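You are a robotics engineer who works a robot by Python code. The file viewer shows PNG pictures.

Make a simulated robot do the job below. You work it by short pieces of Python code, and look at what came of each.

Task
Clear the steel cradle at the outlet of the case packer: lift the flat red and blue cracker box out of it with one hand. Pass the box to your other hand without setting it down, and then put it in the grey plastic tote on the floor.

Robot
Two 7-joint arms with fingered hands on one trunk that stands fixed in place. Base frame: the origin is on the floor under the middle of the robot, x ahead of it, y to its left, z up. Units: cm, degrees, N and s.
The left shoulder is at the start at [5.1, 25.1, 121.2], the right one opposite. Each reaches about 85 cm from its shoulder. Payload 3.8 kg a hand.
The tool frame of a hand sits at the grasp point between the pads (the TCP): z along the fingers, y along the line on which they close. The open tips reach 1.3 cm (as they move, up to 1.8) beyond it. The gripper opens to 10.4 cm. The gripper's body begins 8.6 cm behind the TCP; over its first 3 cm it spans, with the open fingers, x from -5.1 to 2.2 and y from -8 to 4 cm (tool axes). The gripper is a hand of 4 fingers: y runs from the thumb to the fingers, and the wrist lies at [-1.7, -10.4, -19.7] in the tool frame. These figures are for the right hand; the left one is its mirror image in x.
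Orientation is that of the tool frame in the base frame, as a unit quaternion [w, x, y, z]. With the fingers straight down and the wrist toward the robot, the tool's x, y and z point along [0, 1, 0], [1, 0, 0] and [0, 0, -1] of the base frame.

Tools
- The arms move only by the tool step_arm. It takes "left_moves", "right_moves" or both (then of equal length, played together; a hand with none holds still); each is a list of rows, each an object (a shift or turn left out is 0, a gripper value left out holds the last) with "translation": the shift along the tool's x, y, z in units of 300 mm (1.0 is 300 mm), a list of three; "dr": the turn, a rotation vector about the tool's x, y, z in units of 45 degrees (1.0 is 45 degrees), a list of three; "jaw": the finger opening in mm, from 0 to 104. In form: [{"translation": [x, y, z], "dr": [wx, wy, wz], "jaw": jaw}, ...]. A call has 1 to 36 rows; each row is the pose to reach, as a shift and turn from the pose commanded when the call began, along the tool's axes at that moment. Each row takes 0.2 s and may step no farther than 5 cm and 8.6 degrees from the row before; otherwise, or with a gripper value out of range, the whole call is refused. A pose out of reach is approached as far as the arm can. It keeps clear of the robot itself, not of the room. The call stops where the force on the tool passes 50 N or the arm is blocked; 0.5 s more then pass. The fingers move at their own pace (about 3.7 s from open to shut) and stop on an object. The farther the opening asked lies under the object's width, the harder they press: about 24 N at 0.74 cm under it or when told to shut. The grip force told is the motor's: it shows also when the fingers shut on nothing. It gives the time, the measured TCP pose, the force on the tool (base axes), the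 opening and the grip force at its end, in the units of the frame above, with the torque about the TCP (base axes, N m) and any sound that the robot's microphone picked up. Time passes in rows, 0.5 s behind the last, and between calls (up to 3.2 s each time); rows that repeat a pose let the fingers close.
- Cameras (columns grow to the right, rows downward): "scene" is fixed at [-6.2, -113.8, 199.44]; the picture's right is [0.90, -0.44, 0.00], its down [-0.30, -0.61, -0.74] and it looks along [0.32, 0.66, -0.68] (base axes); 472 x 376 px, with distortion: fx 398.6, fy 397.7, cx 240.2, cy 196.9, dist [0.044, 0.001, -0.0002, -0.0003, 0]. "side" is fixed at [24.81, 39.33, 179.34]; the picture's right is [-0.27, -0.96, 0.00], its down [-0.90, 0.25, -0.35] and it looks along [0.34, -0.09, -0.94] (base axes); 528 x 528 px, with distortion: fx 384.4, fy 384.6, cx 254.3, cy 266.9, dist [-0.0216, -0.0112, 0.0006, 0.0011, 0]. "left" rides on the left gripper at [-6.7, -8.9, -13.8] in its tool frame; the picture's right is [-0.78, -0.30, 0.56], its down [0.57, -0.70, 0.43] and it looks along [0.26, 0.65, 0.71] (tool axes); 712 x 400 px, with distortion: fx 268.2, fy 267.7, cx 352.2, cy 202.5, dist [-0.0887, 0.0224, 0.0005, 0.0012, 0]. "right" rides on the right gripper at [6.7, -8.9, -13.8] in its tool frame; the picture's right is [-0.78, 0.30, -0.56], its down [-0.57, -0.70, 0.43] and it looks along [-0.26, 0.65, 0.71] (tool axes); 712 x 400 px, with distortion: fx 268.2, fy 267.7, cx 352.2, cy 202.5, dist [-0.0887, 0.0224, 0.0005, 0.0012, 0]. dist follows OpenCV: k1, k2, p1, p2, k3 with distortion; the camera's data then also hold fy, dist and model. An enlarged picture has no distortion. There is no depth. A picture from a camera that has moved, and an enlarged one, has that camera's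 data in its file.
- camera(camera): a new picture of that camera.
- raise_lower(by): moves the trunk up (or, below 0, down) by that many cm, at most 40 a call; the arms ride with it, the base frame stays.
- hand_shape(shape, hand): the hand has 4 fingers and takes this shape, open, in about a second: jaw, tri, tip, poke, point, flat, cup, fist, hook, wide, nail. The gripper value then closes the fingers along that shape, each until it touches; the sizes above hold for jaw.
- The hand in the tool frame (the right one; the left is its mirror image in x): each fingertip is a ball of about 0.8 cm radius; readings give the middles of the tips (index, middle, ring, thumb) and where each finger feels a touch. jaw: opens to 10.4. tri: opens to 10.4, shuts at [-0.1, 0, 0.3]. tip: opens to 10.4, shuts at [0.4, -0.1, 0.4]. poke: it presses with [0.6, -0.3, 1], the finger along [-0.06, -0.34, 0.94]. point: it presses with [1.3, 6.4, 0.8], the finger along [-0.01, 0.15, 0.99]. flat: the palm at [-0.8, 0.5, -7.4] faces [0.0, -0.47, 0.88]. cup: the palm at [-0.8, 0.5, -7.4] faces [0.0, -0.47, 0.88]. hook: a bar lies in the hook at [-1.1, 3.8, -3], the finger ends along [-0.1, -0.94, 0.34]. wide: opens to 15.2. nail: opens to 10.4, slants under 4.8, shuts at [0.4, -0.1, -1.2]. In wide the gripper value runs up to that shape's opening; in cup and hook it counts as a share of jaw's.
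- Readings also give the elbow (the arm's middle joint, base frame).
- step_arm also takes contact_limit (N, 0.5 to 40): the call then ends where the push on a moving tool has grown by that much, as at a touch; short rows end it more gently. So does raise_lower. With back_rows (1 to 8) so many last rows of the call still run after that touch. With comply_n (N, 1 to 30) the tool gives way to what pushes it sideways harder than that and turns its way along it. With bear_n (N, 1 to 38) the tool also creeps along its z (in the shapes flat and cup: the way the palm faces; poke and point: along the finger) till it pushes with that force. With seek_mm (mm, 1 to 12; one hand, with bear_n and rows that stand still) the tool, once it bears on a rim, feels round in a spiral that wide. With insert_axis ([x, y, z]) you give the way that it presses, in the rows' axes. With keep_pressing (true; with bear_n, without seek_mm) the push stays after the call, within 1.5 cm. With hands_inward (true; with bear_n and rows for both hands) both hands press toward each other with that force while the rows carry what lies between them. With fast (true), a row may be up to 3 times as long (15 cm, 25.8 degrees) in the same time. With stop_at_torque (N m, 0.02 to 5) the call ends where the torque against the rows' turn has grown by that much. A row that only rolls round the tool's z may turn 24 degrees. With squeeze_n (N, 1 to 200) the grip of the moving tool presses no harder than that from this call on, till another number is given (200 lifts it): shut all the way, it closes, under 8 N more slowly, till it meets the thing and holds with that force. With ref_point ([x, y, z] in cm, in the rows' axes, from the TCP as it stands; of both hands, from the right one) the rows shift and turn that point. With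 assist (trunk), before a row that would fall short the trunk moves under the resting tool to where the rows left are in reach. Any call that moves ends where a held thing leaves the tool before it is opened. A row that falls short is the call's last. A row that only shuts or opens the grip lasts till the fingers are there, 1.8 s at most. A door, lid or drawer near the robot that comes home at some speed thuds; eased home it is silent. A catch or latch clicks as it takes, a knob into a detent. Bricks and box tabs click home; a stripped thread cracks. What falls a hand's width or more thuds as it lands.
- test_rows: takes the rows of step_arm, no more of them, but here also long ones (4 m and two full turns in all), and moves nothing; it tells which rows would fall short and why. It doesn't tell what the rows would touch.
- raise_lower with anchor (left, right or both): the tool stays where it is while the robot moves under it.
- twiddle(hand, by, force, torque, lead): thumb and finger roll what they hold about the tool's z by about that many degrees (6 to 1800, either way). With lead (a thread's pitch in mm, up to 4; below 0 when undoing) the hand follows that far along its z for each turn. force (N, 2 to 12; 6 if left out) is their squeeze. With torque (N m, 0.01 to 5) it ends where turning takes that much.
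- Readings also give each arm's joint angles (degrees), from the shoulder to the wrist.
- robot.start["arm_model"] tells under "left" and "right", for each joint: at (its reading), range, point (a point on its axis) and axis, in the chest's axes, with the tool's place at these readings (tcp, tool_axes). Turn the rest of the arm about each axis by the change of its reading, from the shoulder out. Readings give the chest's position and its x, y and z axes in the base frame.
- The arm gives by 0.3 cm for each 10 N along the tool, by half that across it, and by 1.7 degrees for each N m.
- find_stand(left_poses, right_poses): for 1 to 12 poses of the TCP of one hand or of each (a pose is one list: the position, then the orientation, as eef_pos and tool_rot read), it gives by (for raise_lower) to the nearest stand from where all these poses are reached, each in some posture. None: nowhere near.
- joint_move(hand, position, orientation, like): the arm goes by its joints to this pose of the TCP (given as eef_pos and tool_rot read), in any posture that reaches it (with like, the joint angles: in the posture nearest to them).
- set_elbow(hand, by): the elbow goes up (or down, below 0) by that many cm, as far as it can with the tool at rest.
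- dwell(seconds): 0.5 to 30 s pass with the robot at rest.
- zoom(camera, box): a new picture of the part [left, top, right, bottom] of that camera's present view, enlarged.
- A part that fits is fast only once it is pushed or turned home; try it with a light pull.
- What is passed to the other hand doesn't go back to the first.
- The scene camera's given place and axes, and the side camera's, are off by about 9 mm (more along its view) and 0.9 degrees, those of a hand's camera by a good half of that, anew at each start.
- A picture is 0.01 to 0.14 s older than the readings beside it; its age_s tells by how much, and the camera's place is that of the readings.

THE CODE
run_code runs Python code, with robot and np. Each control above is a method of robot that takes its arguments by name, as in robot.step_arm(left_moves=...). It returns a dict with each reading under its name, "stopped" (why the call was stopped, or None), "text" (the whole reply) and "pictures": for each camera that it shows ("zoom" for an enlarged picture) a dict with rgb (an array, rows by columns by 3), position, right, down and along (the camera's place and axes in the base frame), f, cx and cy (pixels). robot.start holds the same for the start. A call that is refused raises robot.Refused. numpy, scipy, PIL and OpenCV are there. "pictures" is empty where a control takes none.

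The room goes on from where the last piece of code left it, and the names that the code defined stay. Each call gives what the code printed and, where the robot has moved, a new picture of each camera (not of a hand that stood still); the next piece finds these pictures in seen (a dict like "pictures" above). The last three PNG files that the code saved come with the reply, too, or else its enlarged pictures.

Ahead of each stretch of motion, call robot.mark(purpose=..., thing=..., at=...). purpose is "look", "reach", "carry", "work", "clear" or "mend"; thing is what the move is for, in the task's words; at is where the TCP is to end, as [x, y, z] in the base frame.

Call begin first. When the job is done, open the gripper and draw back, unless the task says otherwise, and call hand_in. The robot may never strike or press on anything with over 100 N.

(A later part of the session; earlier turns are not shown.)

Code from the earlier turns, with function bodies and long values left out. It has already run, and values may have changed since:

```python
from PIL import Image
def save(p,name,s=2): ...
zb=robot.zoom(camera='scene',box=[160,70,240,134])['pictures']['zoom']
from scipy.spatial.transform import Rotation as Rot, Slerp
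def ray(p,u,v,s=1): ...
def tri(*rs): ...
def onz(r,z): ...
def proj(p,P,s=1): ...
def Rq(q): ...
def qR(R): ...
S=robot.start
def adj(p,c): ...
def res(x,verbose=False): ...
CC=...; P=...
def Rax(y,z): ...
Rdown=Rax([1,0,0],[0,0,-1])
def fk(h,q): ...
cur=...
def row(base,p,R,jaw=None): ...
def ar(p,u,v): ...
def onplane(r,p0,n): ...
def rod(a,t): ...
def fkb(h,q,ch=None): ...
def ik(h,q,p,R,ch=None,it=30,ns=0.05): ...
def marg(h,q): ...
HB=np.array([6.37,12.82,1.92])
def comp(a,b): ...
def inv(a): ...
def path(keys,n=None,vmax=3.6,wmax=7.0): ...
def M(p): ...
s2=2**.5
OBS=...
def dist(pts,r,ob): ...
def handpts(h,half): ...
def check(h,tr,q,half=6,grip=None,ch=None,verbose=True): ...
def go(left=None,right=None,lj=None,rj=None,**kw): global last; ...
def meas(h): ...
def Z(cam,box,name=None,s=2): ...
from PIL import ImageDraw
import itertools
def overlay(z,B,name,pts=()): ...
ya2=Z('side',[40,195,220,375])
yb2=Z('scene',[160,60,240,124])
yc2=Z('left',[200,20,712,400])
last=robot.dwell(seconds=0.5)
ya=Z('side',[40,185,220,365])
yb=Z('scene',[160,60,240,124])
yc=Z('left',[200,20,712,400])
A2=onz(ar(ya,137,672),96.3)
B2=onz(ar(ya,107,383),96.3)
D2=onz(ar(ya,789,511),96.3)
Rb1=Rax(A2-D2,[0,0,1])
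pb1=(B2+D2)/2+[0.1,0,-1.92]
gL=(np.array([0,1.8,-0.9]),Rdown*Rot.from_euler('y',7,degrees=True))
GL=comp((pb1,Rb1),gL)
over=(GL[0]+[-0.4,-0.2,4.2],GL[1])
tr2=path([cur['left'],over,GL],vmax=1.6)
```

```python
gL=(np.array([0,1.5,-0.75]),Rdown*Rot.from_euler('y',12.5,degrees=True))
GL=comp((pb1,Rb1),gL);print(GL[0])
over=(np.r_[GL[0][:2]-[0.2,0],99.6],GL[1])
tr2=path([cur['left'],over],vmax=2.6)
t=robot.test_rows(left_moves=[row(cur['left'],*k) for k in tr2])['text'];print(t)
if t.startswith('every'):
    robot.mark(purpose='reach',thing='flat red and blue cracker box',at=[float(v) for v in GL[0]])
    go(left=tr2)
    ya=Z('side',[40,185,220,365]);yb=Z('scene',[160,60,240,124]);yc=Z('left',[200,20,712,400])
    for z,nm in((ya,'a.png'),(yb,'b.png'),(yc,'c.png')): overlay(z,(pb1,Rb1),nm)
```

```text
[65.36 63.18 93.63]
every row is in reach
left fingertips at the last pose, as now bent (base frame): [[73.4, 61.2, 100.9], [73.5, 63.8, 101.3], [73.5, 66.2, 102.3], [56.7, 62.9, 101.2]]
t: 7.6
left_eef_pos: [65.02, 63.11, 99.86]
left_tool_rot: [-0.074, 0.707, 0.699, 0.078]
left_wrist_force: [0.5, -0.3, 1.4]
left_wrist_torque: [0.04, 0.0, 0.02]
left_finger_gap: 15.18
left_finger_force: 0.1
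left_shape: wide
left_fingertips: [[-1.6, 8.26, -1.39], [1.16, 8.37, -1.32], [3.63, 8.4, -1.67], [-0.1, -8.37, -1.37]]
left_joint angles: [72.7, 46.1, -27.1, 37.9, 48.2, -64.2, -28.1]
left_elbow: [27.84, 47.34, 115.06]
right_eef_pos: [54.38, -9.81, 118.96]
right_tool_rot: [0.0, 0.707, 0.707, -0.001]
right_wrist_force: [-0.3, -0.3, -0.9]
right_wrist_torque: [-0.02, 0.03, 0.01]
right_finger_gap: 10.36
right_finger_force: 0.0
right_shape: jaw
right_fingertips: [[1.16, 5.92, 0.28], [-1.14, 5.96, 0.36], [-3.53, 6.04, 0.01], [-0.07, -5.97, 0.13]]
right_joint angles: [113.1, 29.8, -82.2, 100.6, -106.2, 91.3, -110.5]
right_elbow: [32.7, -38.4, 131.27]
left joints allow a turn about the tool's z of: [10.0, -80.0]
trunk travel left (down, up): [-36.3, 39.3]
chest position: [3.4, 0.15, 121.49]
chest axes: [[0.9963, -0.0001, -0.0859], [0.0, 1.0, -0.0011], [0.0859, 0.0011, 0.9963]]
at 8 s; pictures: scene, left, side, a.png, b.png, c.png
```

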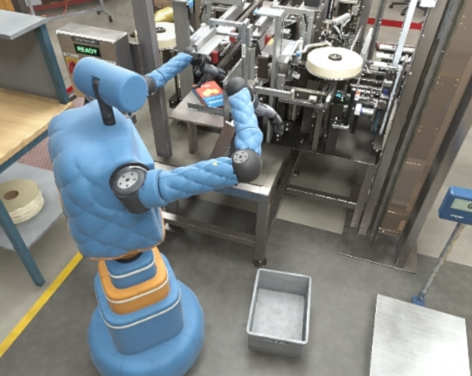

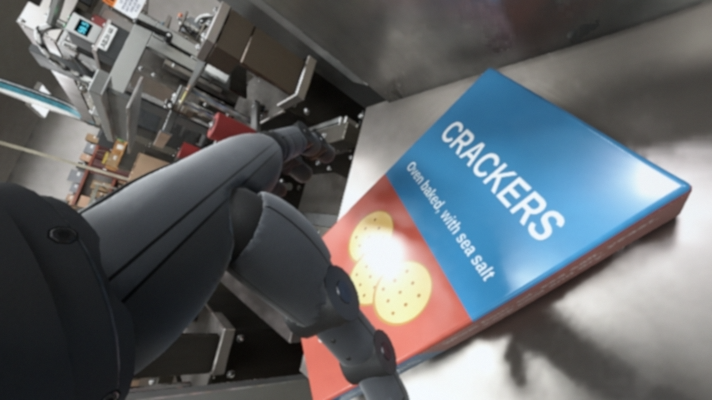

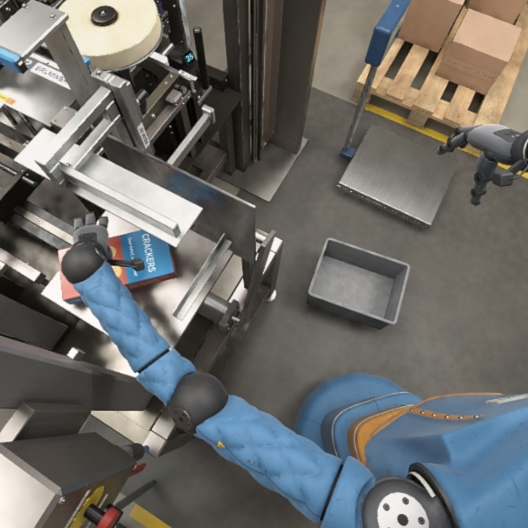

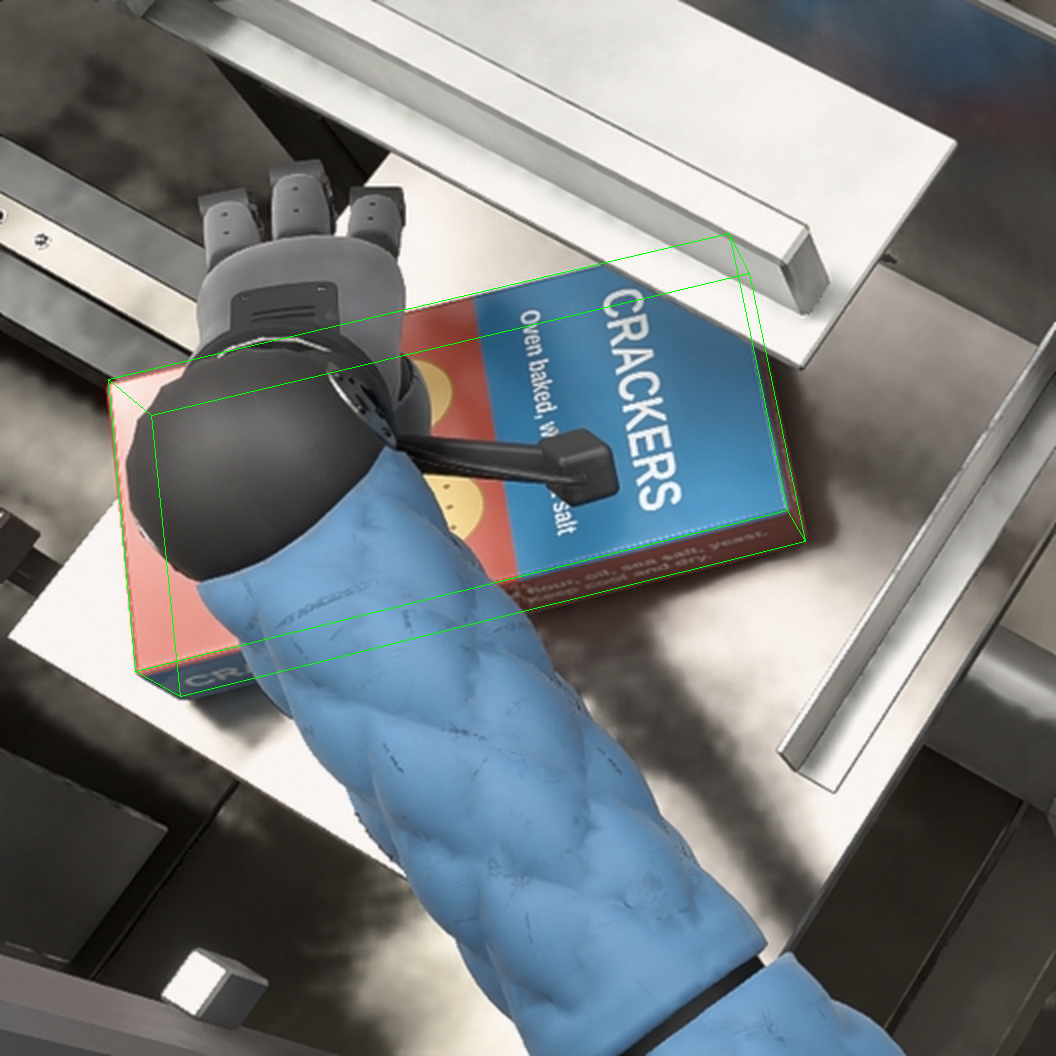

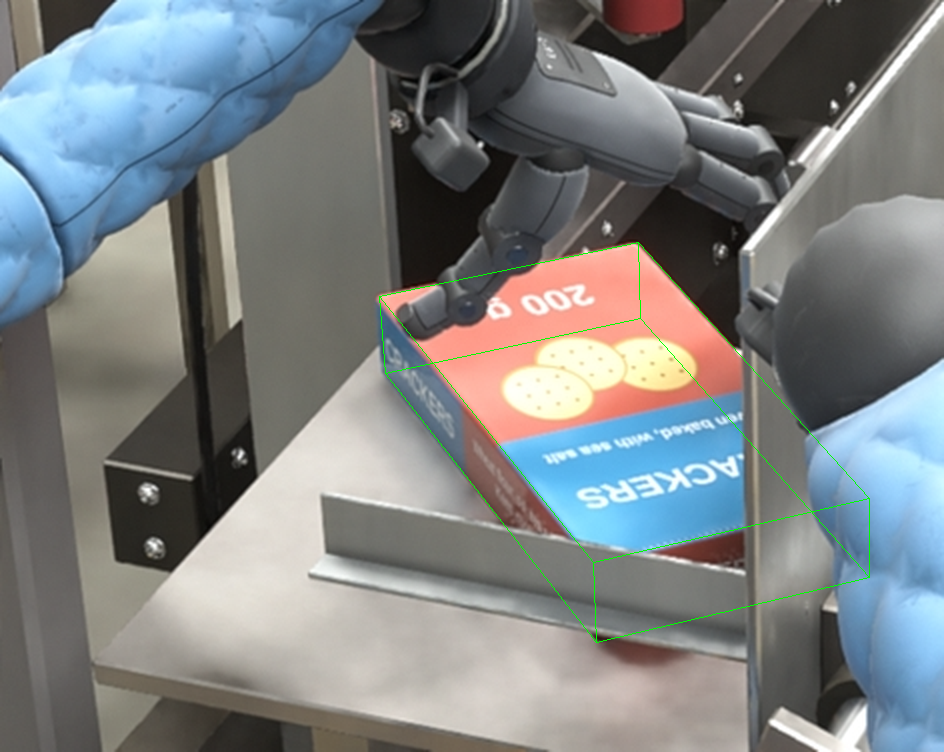

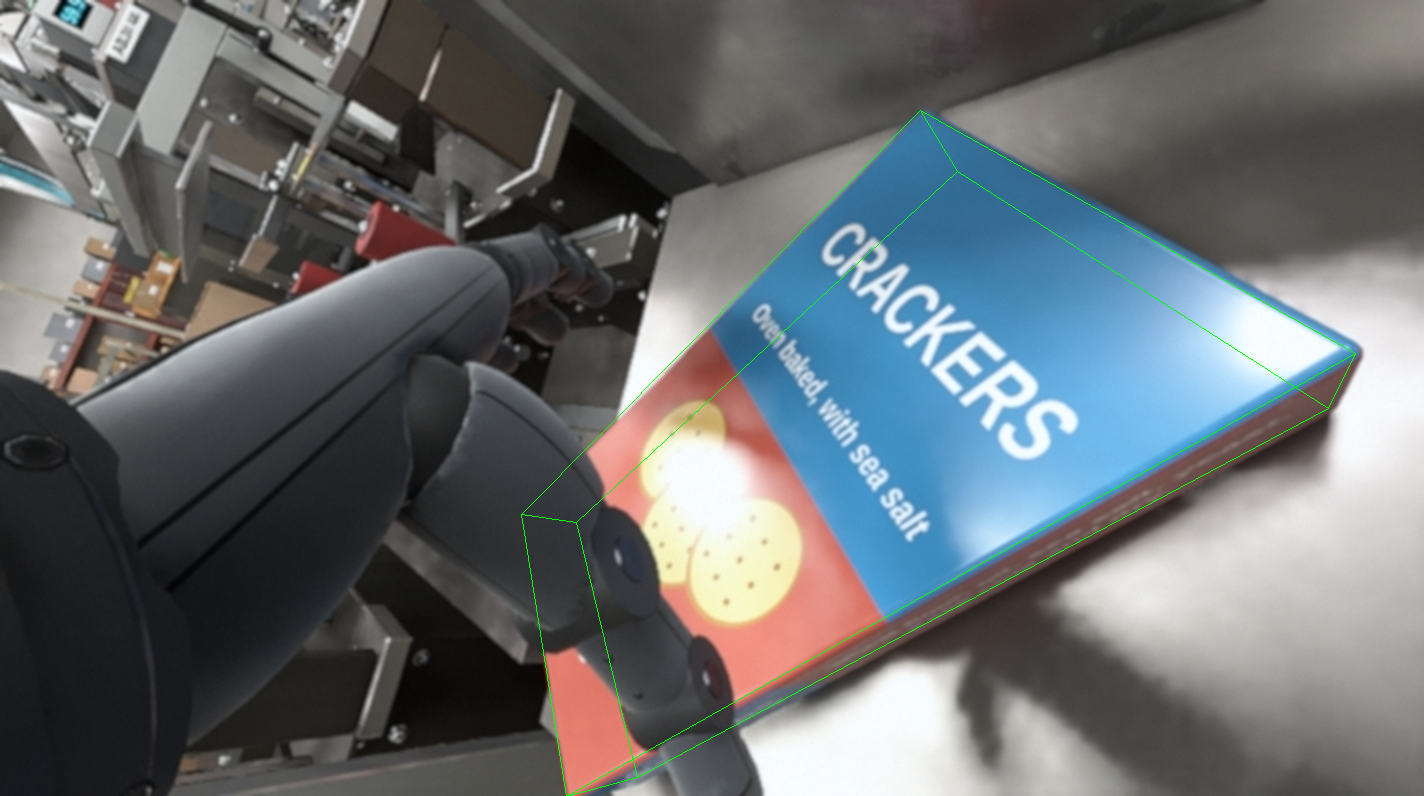

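```python
def intool(z,u,v,T,x):
    X=onplane(ar(z,u,v),T[0]+T[1].apply([x,0,0]),T[1].apply([1,0,0]));return T[1].inv().apply(X-T[0])
T0=(np.array(S['left_eef_pos']),Rq(S['left_tool_rot']));T1=meas('left')
for nm,u,v,x in(('tip',52,172,0),('ip',75,125,-.9),('mcp',97,38,-1.1),('itip',382,124,-1.2),('dip',367,97,-2),('pip',338,47,-2.1)): print(nm,intool(zb,u,v,T0,x))
for nm,u,v,x in(('tip',417,319,0),('ip',468,308,-.9),('mcp',518,255,-1.1),('base',556,175,0)): print(nm,intool(yb,u,v,T1,x))
T2=(np.array([56.4,61.25,99.73]),Rq([-0.066,0.714,0.694,0.067]))
for nm,u,v,x in(('itip',622,332,-1.6),('dip',620,318,-2.3),('pip',592,278,-2.3),('mcp',505,228,-2)): print(nm,intool(yb,u,v,T2,x))
k=Z('scene',[180,66,230,106],'a.png',2)
```

```text
tip [ 0.   -6.02  0.16]
ip [-0.9  -5.23 -1.88]
mcp [-1.1  -4.13 -4.99]
itip [-1.2   6.03  0.3 ]
dip [-2.    5.26 -1.26]
pip [-2.1   4.29 -3.4 ]
tip [-0.   -8.29 -1.44]
ip [-0.9  -6.32 -2.24]
mcp [-1.1  -4.16 -4.66]
base [ 0.   -2.07 -7.48]
itip [-1.6   8.34 -1.22]
dip [-2.3   7.92 -2.57]
pip [-2.3   6.56 -4.94]
mcp [-2.    2.69 -8.1 ]
at 8 s; pictures: a.png
```

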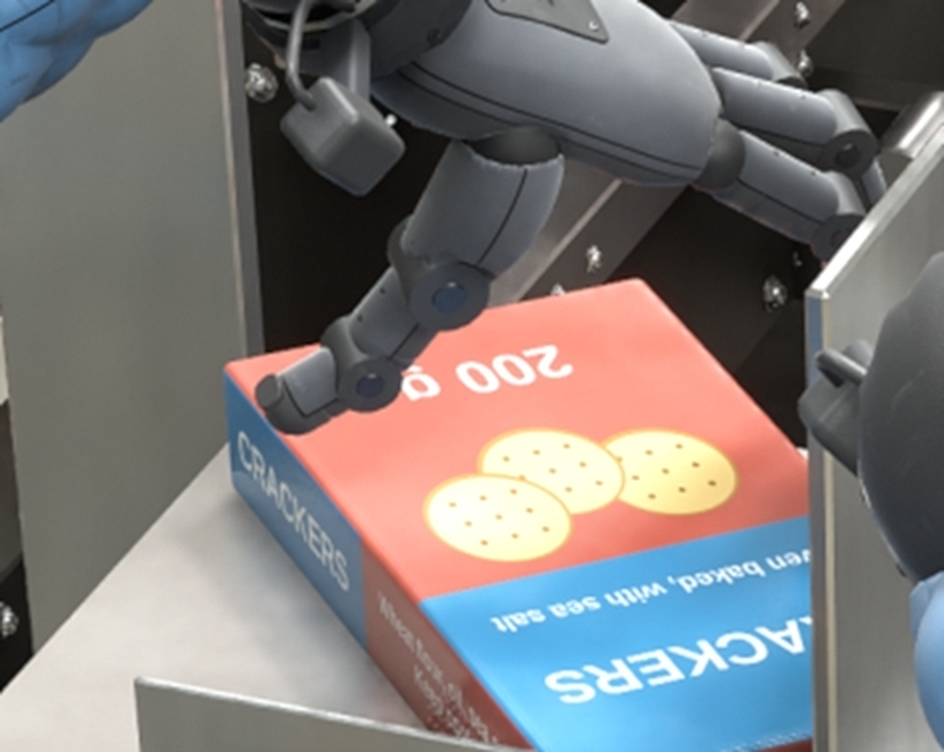

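```python
gL=(np.array([-0.95,0.6,0.1]),Rdown*Rot.from_euler('y',9,degrees=True))
GL=comp((pb1,Rb1),gL);print(GL[0])
tr3=path([cur['left'],(GL[0]+[0.4,0.1,1.9],GL[1]),GL],vmax=1.2)
t=robot.test_rows(left_moves=[row(cur['left'],*k) for k in tr3])['text'];print(t)
if t.startswith('every'):
    robot.mark(purpose='reach',thing='flat red and blue cracker box',at=[float(v) for v in GL[0]])
    go(left=tr3,contact_limit=4)
    yb=Z('scene',[175,66,240,118]);yc=Z('left',[200,20,712,400])
    for z,nm in((yb,'b.png'),(yc,'c.png')): overlay(z,(pb1,Rb1),nm)
```

```text
[64.39 62.29 94.48]
every row is in reach
left fingertips at the last pose, as now bent (base frame): [[72.6, 60.4, 95.9], [72.8, 63.0, 96.2], [72.8, 65.5, 97.0], [55.9, 62.1, 96.1]]
t: 10.2
left_eef_pos: [64.25, 62.25, 94.72]
left_tool_rot: [-0.056, 0.71, 0.7, 0.055]
left_wrist_force: [0.8, -0.2, 0.5]
left_wrist_torque: [0.02, 0.0, -0.04]
left_finger_gap: 15.18
left_finger_force: 0.1
left_shape: wide
left_fingertips: [[-1.52, 8.26, -1.51], [1.16, 8.37, -1.32], [3.63, 8.4, -1.67], [-0.1, -8.37, -1.37]]
left_touch: [[-1.49, 7.38, -2.1], -, -, -]
left_joint angles: [66.4, 45.7, -24.4, 37.7, 51.5, -61.1, -28.7]
left_elbow: [26.96, 47.31, 112.83]
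right_eef_pos: [54.38, -9.81, 118.96]
right_tool_rot: [0.0, 0.707, 0.707, -0.001]
right_wrist_force: [-0.5, -0.5, 0.0]
right_wrist_torque: [0.03, 0.01, 0.01]
right_finger_gap: 10.36
right_finger_force: 0.1
right_shape: jaw
right_fingertips: [[1.16, 5.92, 0.28], [-1.14, 5.96, 0.36], [-3.53, 6.04, 0.01], [-0.07, -5.97, 0.13]]
right_joint angles: [113.1, 29.8, -82.2, 100.6, -106.2, 91.3, -110.5]
right_elbow: [32.7, -38.4, 131.27]
left joints allow a turn about the tool's z of: [10.0, -80.0]
trunk travel left (down, up): [-36.3, 39.3]
chest position: [3.4, 0.15, 121.49]
chest axes: [[0.9963, -0.0001, -0.086], [0.0, 1.0, -0.0011], [0.086, 0.0011, 0.9963]]
at 10 s; pictures: scene, left, side, b.png, c.png
```

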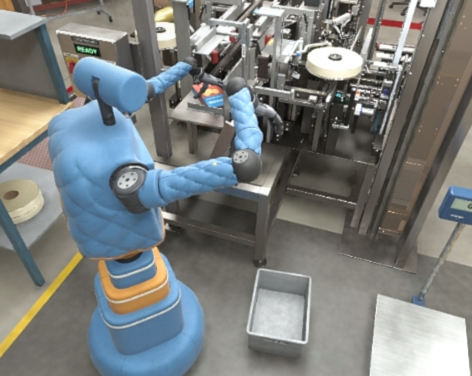

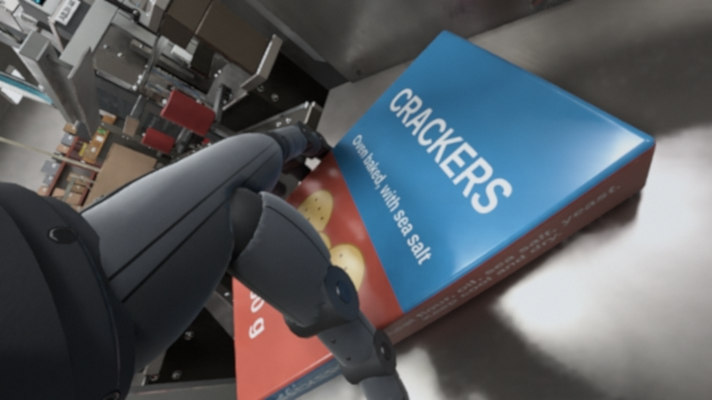

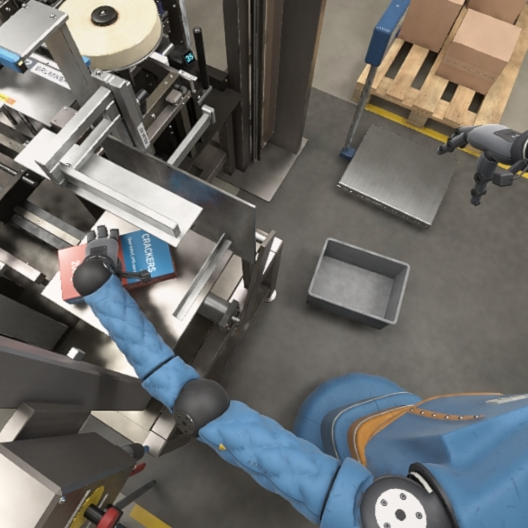

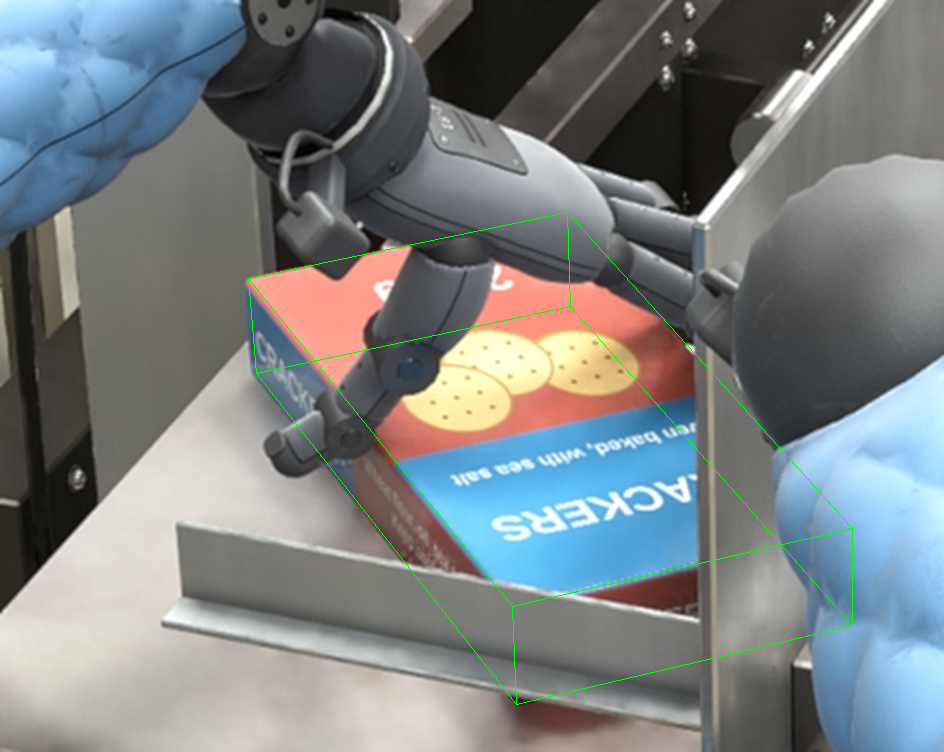

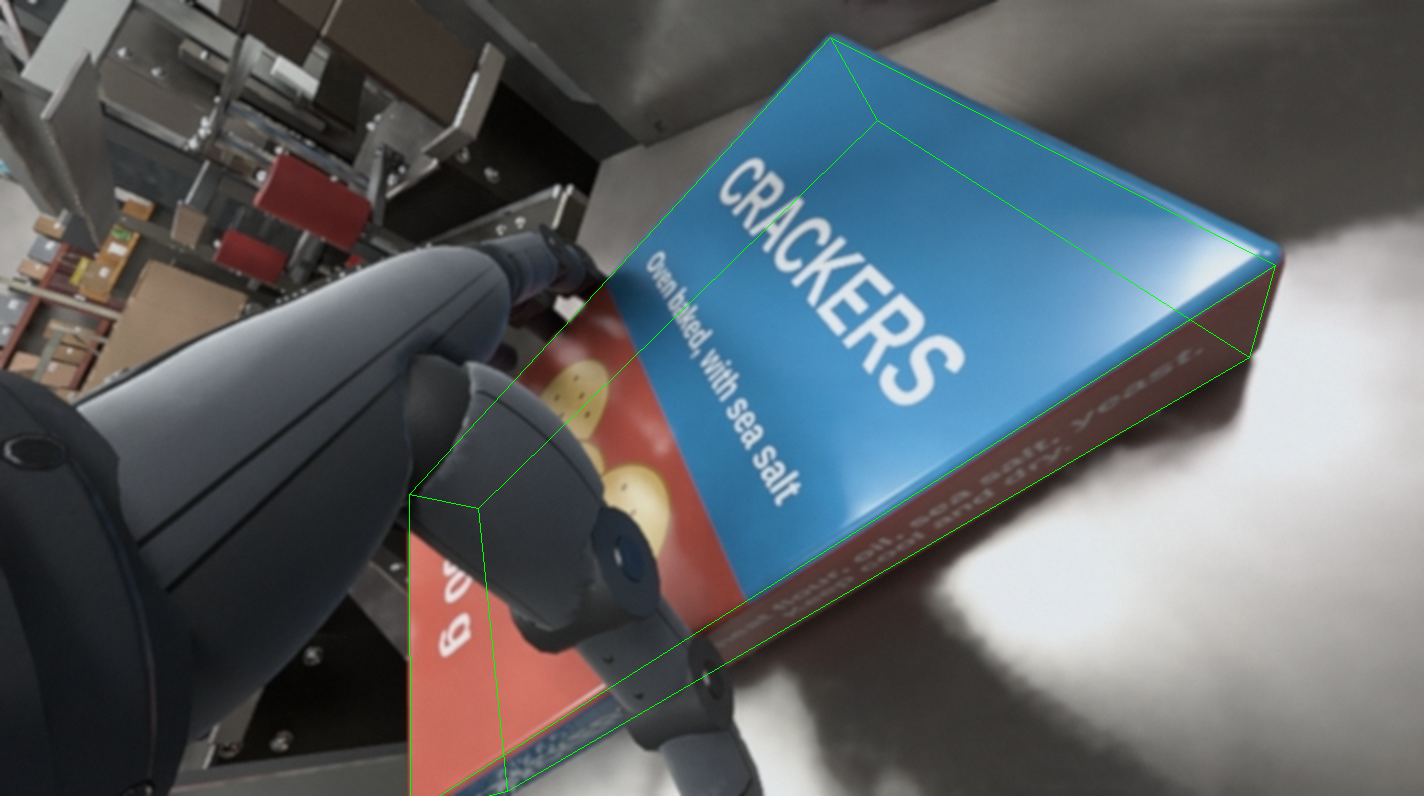

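```python
go(left=[cur['left']],lj=0,squeeze_n=12)
yb=Z('scene',[175,66,240,118]);yc=Z('left',[200,20,712,400])
for z,nm in((yb,'b.png'),(yc,'c.png')): overlay(z,(pb1+[0,0,.2],Rb1),nm)
```

```text
t: 11.5
left_eef_pos: [64.36, 62.25, 95.02]
left_tool_rot: [-0.057, 0.71, 0.7, 0.052]
left_wrist_force: [2.7, -1.1, 3.8]
left_mean force: [1.38, 0.09, 2.23]
left_wrist_torque: [-0.05, 0.27, 0.02]
left_finger_gap: 14.09
left_finger_force: 9.5
left_shape: wide
left_fingertips: [[-1.46, 7.8, -1.05], [1.16, 7.65, -0.69], [3.66, 7.77, -1.1], [0.12, -7.76, -1.0]]
left_touch: [[-1.46, 7.11, -1.76], [1.1, 7.12, -0.72], [3.58, 6.9, -1.0], [-0.25, -5.88, -1.46]]
left_joint angles: [67.3, 45.5, -24.7, 36.8, 51.2, -61.5, -28.9]
left_elbow: [27.11, 47.18, 112.79]
right_eef_pos: [54.28, -9.93, 118.95]
right_tool_rot: [0.0, 0.707, 0.707, -0.001]
right_wrist_force: [0.3, 0.3, -0.2]
right_mean force: [0.04, -0.02, -0.07]
right_wrist_torque: [-0.03, 0.02, 0.0]
right_finger_gap: 10.36
right_finger_force: 0.1
right_shape: jaw
right_fingertips: [[1.16, 5.92, 0.28], [-1.14, 5.96, 0.36], [-3.53, 6.04, 0.01], [-0.07, -5.97, 0.13]]
right_joint angles: [113.1, 29.8, -82.2, 100.6, -106.2, 91.3, -110.5]
right_elbow: [32.7, -38.4, 131.27]
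left joints allow a turn about the tool's z of: [10.0, -80.0]
trunk travel left (down, up): [-36.3, 39.3]
chest position: [3.52, 0.06, 121.55]
chest axes: [[0.9963, -0.0001, -0.0859], [0.0001, 1.0, -0.0006], [0.0859, 0.0006, 0.9963]]
at 11 s; pictures: scene, left, side, b.png, c.png
```

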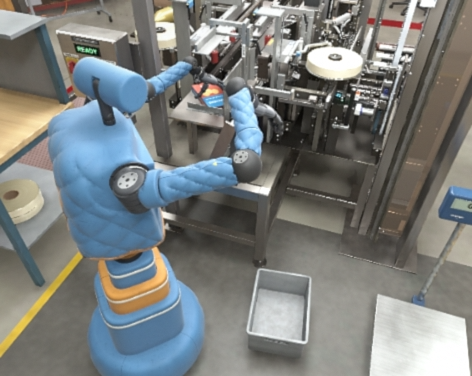

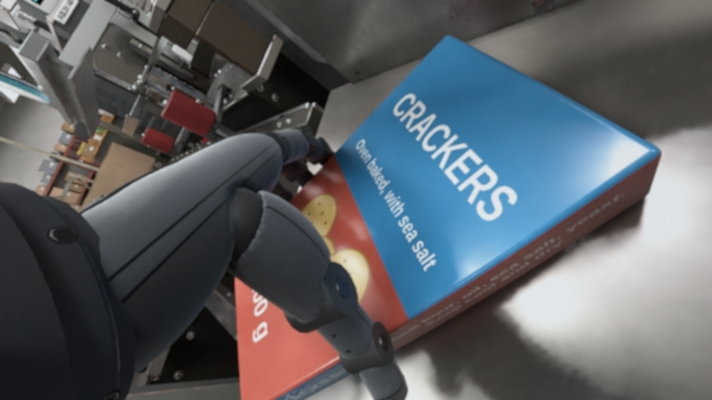

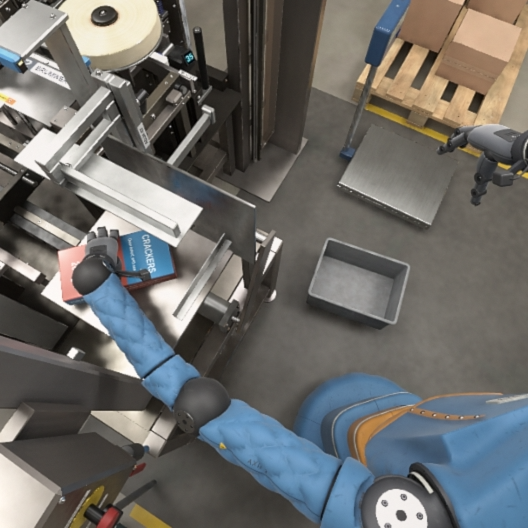

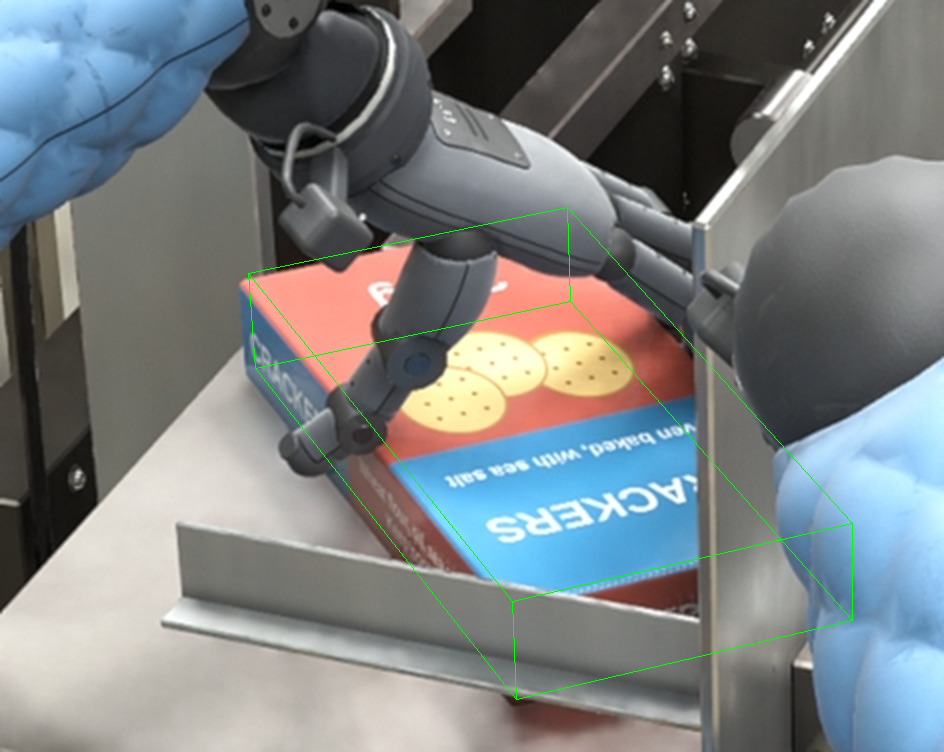

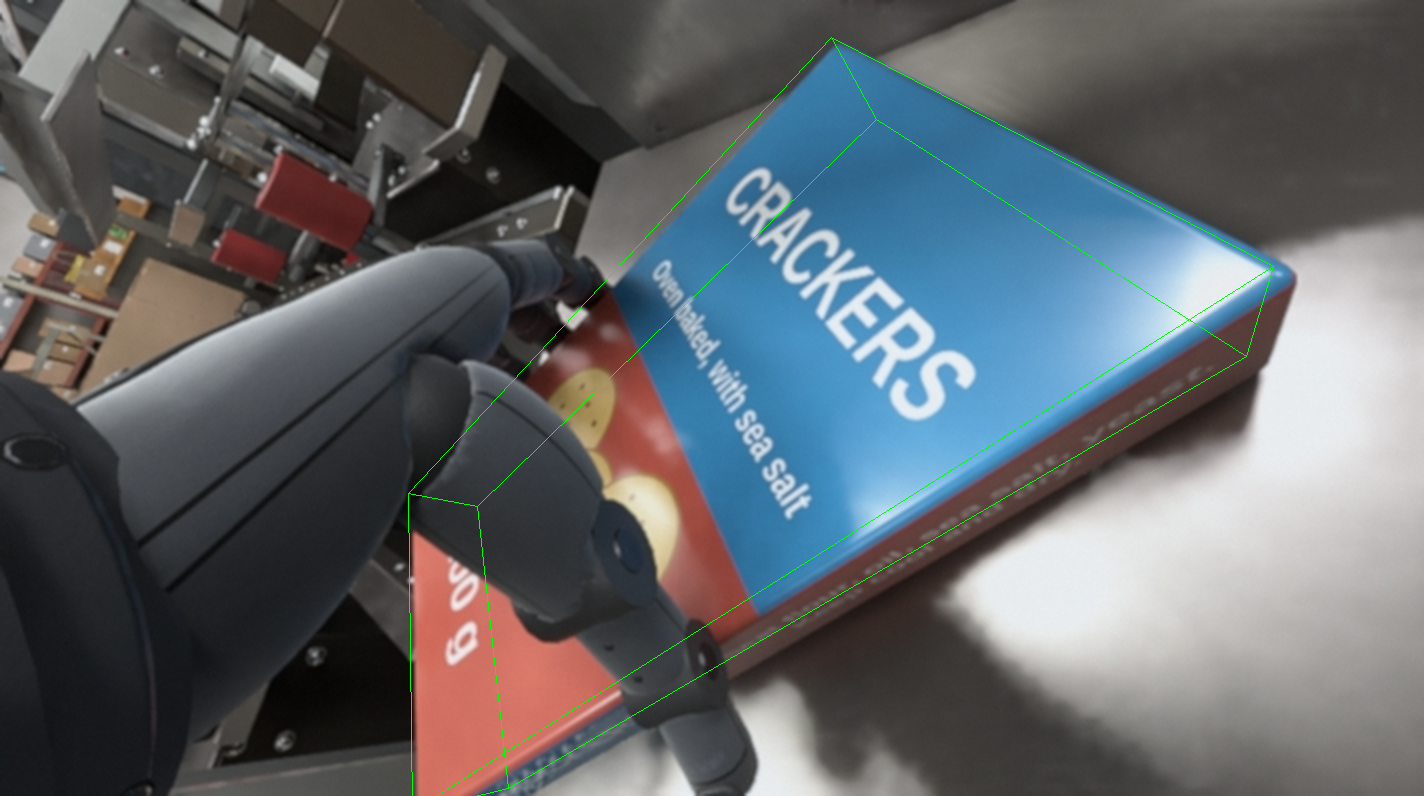

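```python
def UV(u,v,z): return np.array([(u-v)/s2,(u+v)/s2,z])
Rz=lambda a:Rot.from_euler('z',a,degrees=True)
B1=(pb1+[-0.3,0,0],Rb1)
gD=comp(inv(B1),(cur['left'][0]+[0,0,0.25],cur['left'][1]))
B2=(UV(73.3,3.0,94.38),Rz(-30))
Bm=(UV(85,-1.0,94.38),Rz(-9))
trD=path([cur['left'],comp(Bm,gD),comp(B2,gD)],vmax=1.6,wmax=4)
print('drag',B2[0]);q=check('left',trD,last['left_joint angles'],7.8,grip=gD)
gP=(np.array([-1.8,-9.9,0]),Rax([0,0,1],[np.sin(np.radians(17)),np.cos(np.radians(17)),0]))
PP=comp(B2,gP);E=trD[-1]
sl=Slerp([0,1],Rot.concatenate([E[1],PP[1]]))
prePinch=(PP[0]-PP[1].apply([0,0,6.5]),PP[1])
trR=path([E,(E[0]+[0,0,4],E[1]),(E[0]+[-1,-1,9],sl(0.12)),(UV(63,3.5,103),sl(0.45)),(UV(56,2.8,97.5),sl(0.8)),prePinch])
print('regrip',len(trR));q=check('left',trR,q,6)
trP=path([prePinch,PP]);q=check('left',trP,q,4.5)
B3=(np.array([44.5,47,95.2]),Rz(-62));B4=(np.array([40,38,95.3]),Rz(-105))
trO=path([PP,comp((B2[0]+[-0.8,-0.8,0.8],Rz(-33)),gP),comp(B3,gP),comp(B4,gP)],vmax=2.5,wmax=5)
print('out',len(trO));q=check('left',trO,q,2.8,grip=gP)
go(left=trD[3::5]+[trD[-1]]+trR[1::2]+[PP]+trO[1::2]+[trO[-1]],test=True)
```

```text
drag [49.71 53.95 94.38]
0 [64.1 62.1 94.5] [ 67.  45. -24.  37.  52. -61. -30.] 0.0 [ 27.  47. 112.]
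3 [61.2 60.6 94.7] [ 56.  52. -21.  54.  58. -65. -28.] 0.0 [ 23.  50. 110.]
6 [57.6 58.7 94.7] [ 45.  58. -17.  67.  65. -66. -29.] 0.0 [ 19.  52. 109.]
9 [54.  56.9 94.7] [ 33.  64. -13.  78.  74. -65. -32.] 0.0 [ 15.  54. 110.]
12 [50.4 55.3 94.7] [ 21.  70.  -6.  86.  82. -63. -35.] 0.0 [ 11.  55. 111.]
14 [49.4 54.8 94.7] [ 16.  72.  -4.  88.  85. -62. -36.] 0.0 [ 10.  56. 112.]
{('hand', 'plate'): (1.7, 0), ('box', 'plate'): (0.0, 0), ('box', 'wall'): (3.6, 0), ('fore', 'block'): (2.9, 7), ('box', 'rail'): (2.1, 5), ('fore', 'post'): (2.6, 11), ('hand', 'rail'): (1.6, 14), ('fore', 'ctrl'): (1.4, 14), ('hand', 'block'): (4.3, 12), ('fore', 'estop'): (2.4, 14), ('upper', 'estop'): (4.2, 11), ('box', 'brk'): (2.6, 11)}
regrip 21
0 [49.4 54.8 95.5] [ 17.  72.  -3.  88.  85. -62. -36.] 0.0 [ 10.  56. 112.]
3 [ 48.9  54.2 103. ] [ -2.  78.  19.  99.  86. -59. -26.] 0.0 [  7.  57. 115.]
6 [ 46.   51.3 103.6] [-15.  55.  39. 121.  60. -57. -14.] 0.0 [  2.  53. 104.]
9 [ 42.3  47.3 103.1] [-20.  31.  40. 138.  37. -47. -10.] 0.0 [-4. 44. 96.]
12 [ 39.4  43.8 101.1] [-25.   5.  31. 143.  20. -23. -16.] 0.0 [-8. 30. 92.]
15 [37.6 41.6 97.8] [-28. -10.  23. 132.  13.  12. -22.] 0.0 [-10.  20.  93.]
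18 [38.1 41.7 95.1] [-20. -15.  21. 113.  14.  41. -25.] 0.0 [-5. 18. 91.]
20 [38.4 41.8 94.4] [-17. -15.  21. 108.  15.  48. -25.] 0.0 [-4. 18. 91.]
{('hand', 'block'): (4.4, 1), ('hand', 'plate'): (2.7, 0), ('hand', 'rail'): (1.8, 0), ('fore', 'post'): (2.6, 0), ('fore', 'block'): (4.2, 0), ('fore', 'ctrl'): (1.1, 2), ('fore', 'estop'): (1.9, 2), ('upper', 'estop'): (4.1, 2)}
0 [38.9 42.3 94.4] [-16. -14.  21. 107.  15.  48. -25.] 0.0 [-3. 18. 91.]
3 [42.8 45.9 94.4] [ -8.  -9.  24. 101.  18.  45. -26.] 0.002 [ 0. 21. 89.]
4 [43.2 46.3 94.4] [ -8.  -8.  24. 100.  19.  45. -26.] 0.0 [ 1. 22. 89.]
{('hand', 'plate'): (4.3, 4), ('hand', 'rail'): (4.2, 4)}
out 20
0 [42.8 46.1 94.7] [ -9.  -7.  23. 102.  19.  44. -26.] 0.001 [ 0. 22. 89.]
3 [39.4 45.1 95.2] [-20.  -0.  21. 107.  21.  44. -17.] 0.0 [-6. 26. 91.]
6 [36.2 44.3 95.2] [-30.  10.  19. 109.  23.  49.  -5.] 0.0 [-10.  31.  93.]
9 [34.2 43.7 95.2] [-36.  20.  18. 107.  22.  55.   7.] 0.0 [-12.  37.  96.]
12 [32.5 43.1 95.2] [-39.  29.  17. 103.  21.  63.  17.] 0.0 [-12.  41.  99.]
15 [31.3 42.6 95.3] [-40.  36.  16.  97.  18.  72.  27.] 0.0 [-11.  45. 101.]
18 [30.9 42.3 95.3] [-38.  42.  14.  92.  16.  79.  35.] 0.001 [ -9.  47. 102.]
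19 [30.9 42.3 95.3] [-38.  43.  14.  91.  16.  79.  36.] 0.0 [ -8.  47. 102.]
{('hand', 'plate'): (4.5, 0), ('hand', 'rail'): (4.7, 0), ('box', 'plate'): (0.4, 0), ('box', 'rail'): (1.2, 18), ('box', 'brk'): (0.0, 13), ('box', 'wall'): (4.9, 15)}
every row is in reach
left fingertips at the last pose, as now bent (base frame): [[29.1, 41.5, 103.3], [30.8, 43.5, 103.2], [31.9, 45.9, 103.2], [30.1, 42.9, 87.7]]
at 11 s; pictures: scene, side
```

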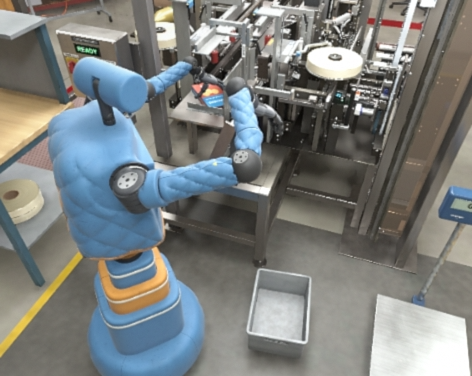

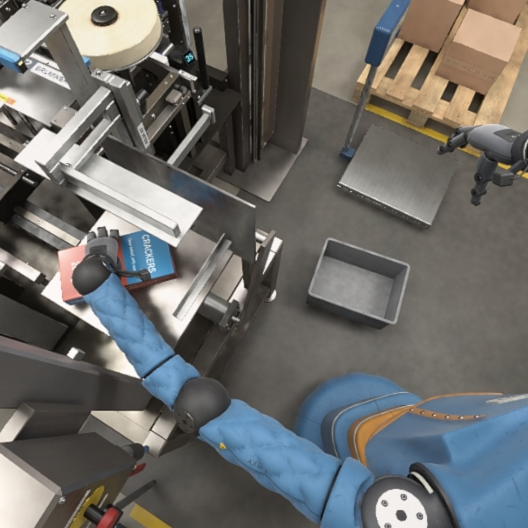

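```python
OBS.pop('brk')
for i,z in enumerate(range(60,101,8)): OBS['brk%d'%i]=([59.8,-27+(101-z-8)*.39,z],[62,-21+(101-z)*.39,min(z+8,101.5)])
def plan(v,yaw,skew,vb=False):
    B2=(UV(73.5,v,94.38),Rz(yaw));Bm=(UV(83,-2+(v+2.4)*.4,94.38),Rz(yaw*.4))
    trD=path([cur['left'],comp(Bm,gD),comp(B2,gD)],vmax=1.5,wmax=3.2)
    print('drag',B2[0],len(trD));q=check('left',trD,last['left_joint angles'],7.8,grip=gD,verbose=vb)
    gP=(np.array([-2.2,-9.9,0]),Rax([0,0,1],[np.sin(np.radians(skew)),np.cos(np.radians(skew)),0]))
    PP=comp(B2,gP);E=trD[-1]
    sl=Slerp([0,1],Rot.concatenate([E[1],PP[1]]))
    prePinch=(PP[0]-PP[1].apply([0,0,6.5]),PP[1])
    trR=path([E,(E[0]+[0,0,4],E[1]),(E[0]+[-1,-1,9],sl(0.12)),(UV(63,1,103),sl(0.45)),(UV(57,2,97.5),sl(0.8)),prePinch])
    q=check('left',trR,q,6,verbose=True)
    return trD,trR,PP,B2
for a in((-1.5,-35,27),(-2.5,-33,29)):
    trD,trR,PP,B2=plan(*a)
go(left=trD[3::5]+[trD[-1]]+trR[1::2]+[PP],test=True)
```

```text
drag [53.03 50.91 94.38] 15
{('hand', 'plate'): (1.7, 0), ('box', 'plate'): (0.0, 0), ('box', 'wall'): (3.5, 0), ('fore', 'block'): (3.9, 5), ('box', 'rail'): (2.1, 5), ('fore', 'post'): (4.2, 7), ('hand', 'rail'): (1.6, 14), ('fore', 'ctrl'): (3.6, 14), ('fore', 'estop'): (4.4, 14), ('upper', 'estop'): (4.6, 14), ('box', 'brk3'): (4.2, 12)}
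0 [52.8 51.8 95.5] [ 31.  64. -12.  84.  80. -69. -39.] 0.0 [ 14.  54. 109.]
3 [ 52.3  51.2 102.9] [ 27.  71.  -5.  94.  83. -65. -31.] 0.0 [ 12.  56. 112.]
6 [ 48.9  48.6 103.6] [-13.  63.  32. 116.  69. -50. -17.] 0.002 [  4.  54. 108.]
9 [ 44.2  45.5 103.1] [-22.  39.  39. 133.  51. -41. -15.] 0.0 [-3. 47. 99.]
12 [ 40.9  43.3 101.1] [-29.  18.  33. 138.  42. -18. -23.] 0.0 [-9. 37. 95.]
15 [38.9 41.8 97.8] [-33.  11.  20. 129.  39.  16. -30.] 0.0 [-12.  32.  95.]
18 [39.4 41.1 95.1] [-26.   8.  11. 113.  33.  43. -28.] 0.0 [-9. 30. 92.]
20 [39.8 41.  94.4] [-23.   7.   9. 107.  32.  50. -28.] 0.001 [-7. 29. 91.]
{('hand', 'plate'): (2.7, 0), ('hand', 'rail'): (1.7, 0), ('fore', 'ctrl'): (2.6, 3), ('fore', 'estop'): (2.8, 4), ('upper', 'estop'): (3.7, 3)}
drag [53.74 50.2  94.38] 15
{('hand', 'plate'): (1.7, 0), ('box', 'plate'): (0.0, 0), ('box', 'wall'): (3.5, 0), ('fore', 'block'): (4.3, 5), ('box', 'rail'): (2.1, 5), ('hand', 'rail'): (1.2, 14), ('fore', 'post'): (4.7, 7), ('fore', 'ctrl'): (4.0, 14), ('box', 'brk3'): (3.0, 13), ('upper', 'estop'): (4.8, 14), ('fore', 'estop'): (4.8, 14)}
0 [53.5 51.1 95.5] [ 33.  64. -13.  85.  78. -68. -36.] 0.0 [ 15.  54. 109.]
3 [ 53.   50.5 102.9] [ 29.  70.  -7.  94.  80. -66. -27.] 0.0 [ 13.  55. 112.]
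6 [ 49.4  48.2 103.6] [-12.  64.  30. 117.  66. -49. -13.] 0.0 [  4.  55. 108.]
9 [ 44.2  45.5 103.1] [-22.  39.  38. 134.  48. -41. -11.] 0.0 [-3. 47. 99.]
12 [ 40.9  43.5 101.1] [-29.  18.  33. 138.  39. -18. -20.] 0.0 [-9. 37. 95.]
15 [38.9 41.9 97.8] [-33.   9.  21. 129.  34.  15. -26.] 0.0 [-12.  31.  94.]
18 [40.  40.4 95.1] [-25.   5.  12. 113.  29.  42. -26.] 0.0 [-8. 28. 92.]
20 [40.8 40.  94.4] [-21.   4.  10. 107.  28.  48. -26.] 0.001 [-6. 28. 91.]
{('hand', 'plate'): (2.7, 0), ('hand', 'rail'): (1.2, 0), ('fore', 'ctrl'): (3.2, 3), ('fore', 'estop'): (2.9, 4), ('upper', 'estop'): (3.6, 3)}
every row is in reach
left fingertips at the last pose, as now bent (base frame): [[46.2, 41.2, 102.3], [45.3, 43.7, 102.3], [43.7, 45.8, 102.3], [45.5, 42.7, 86.7]]
at 11 s; pictures: scene, side
```

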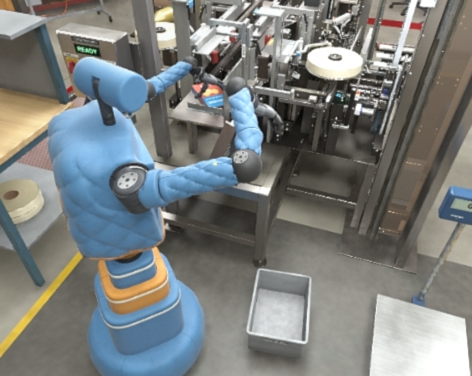

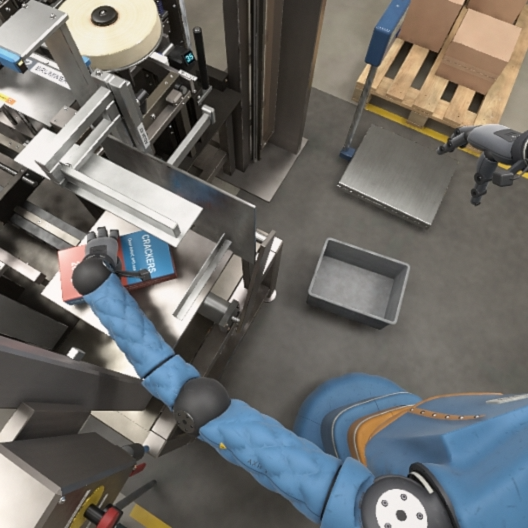

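```python
import io,contextlib
with contextlib.redirect_stdout(io.StringIO()): trD,trR,PP,B2=plan(-1.2,-35,27)
robot.mark(purpose='work',thing='flat red and blue cracker box',at=[float(v) for v in trD[-1][0]])
go(left=trD)
ya=Z('side',[60,215,240,395]);yb=Z('scene',[160,70,240,134]);yc=Z('left',[200,20,712,400])
for z,nm in((ya,'a.png'),(yb,'b.png'),(yc,'c.png')): overlay(z,B2,nm)
```

```text
t: 14.8
left_eef_pos: [52.5, 52.08, 95.16]
left_tool_rot: [-0.037, 0.883, 0.463, 0.068]
left_wrist_force: [1.9, 1.3, 3.0]
left_wrist_torque: [0.0, 0.08, -0.02]
left_finger_gap: 13.8
left_finger_force: 4.8
left_shape: wide
left_fingertips: [[-1.41, 7.56, -0.93], [1.09, 7.46, -0.56], [3.58, 7.44, -1.02], [0.17, -7.69, -0.89]]
left_touch: [[-1.47, 6.8, -1.62], [1.12, 6.88, -0.67], [3.64, 6.81, -0.81], [-0.08, -6.23, -1.28]]
left_joint angles: [29.7, 66.3, -12.2, 85.4, 81.6, -66.8, -38.6]
left_elbow: [13.22, 54.21, 110.15]
right_eef_pos: [54.28, -9.9, 118.96]
right_tool_rot: [0.0, 0.707, 0.707, -0.001]
right_wrist_force: [0.2, 0.3, -0.2]
right_wrist_torque: [0.03, 0.02, 0.0]
right_finger_gap: 10.36
right_finger_force: 0.1
right_shape: jaw
right_fingertips: [[1.16, 5.92, 0.28], [-1.14, 5.96, 0.36], [-3.53, 6.04, 0.01], [-0.07, -5.97, 0.13]]
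right_joint angles: [113.3, 29.7, -82.1, 100.4, -106.0, 91.4, -110.7]
right_elbow: [32.95, -38.63, 130.91]
left joints allow a turn about the tool's z of: [130.0, -120.0]
trunk travel left (down, up): [-36.3, 39.3]
chest position: [3.56, 0.17, 121.32]
chest axes: [[0.9962, -0.0001, -0.0867], [0.0, 1.0, -0.001], [0.0867, 0.001, 0.9962]]
at 15 s; pictures: scene, left, side, a.png, b.png, c.png
```

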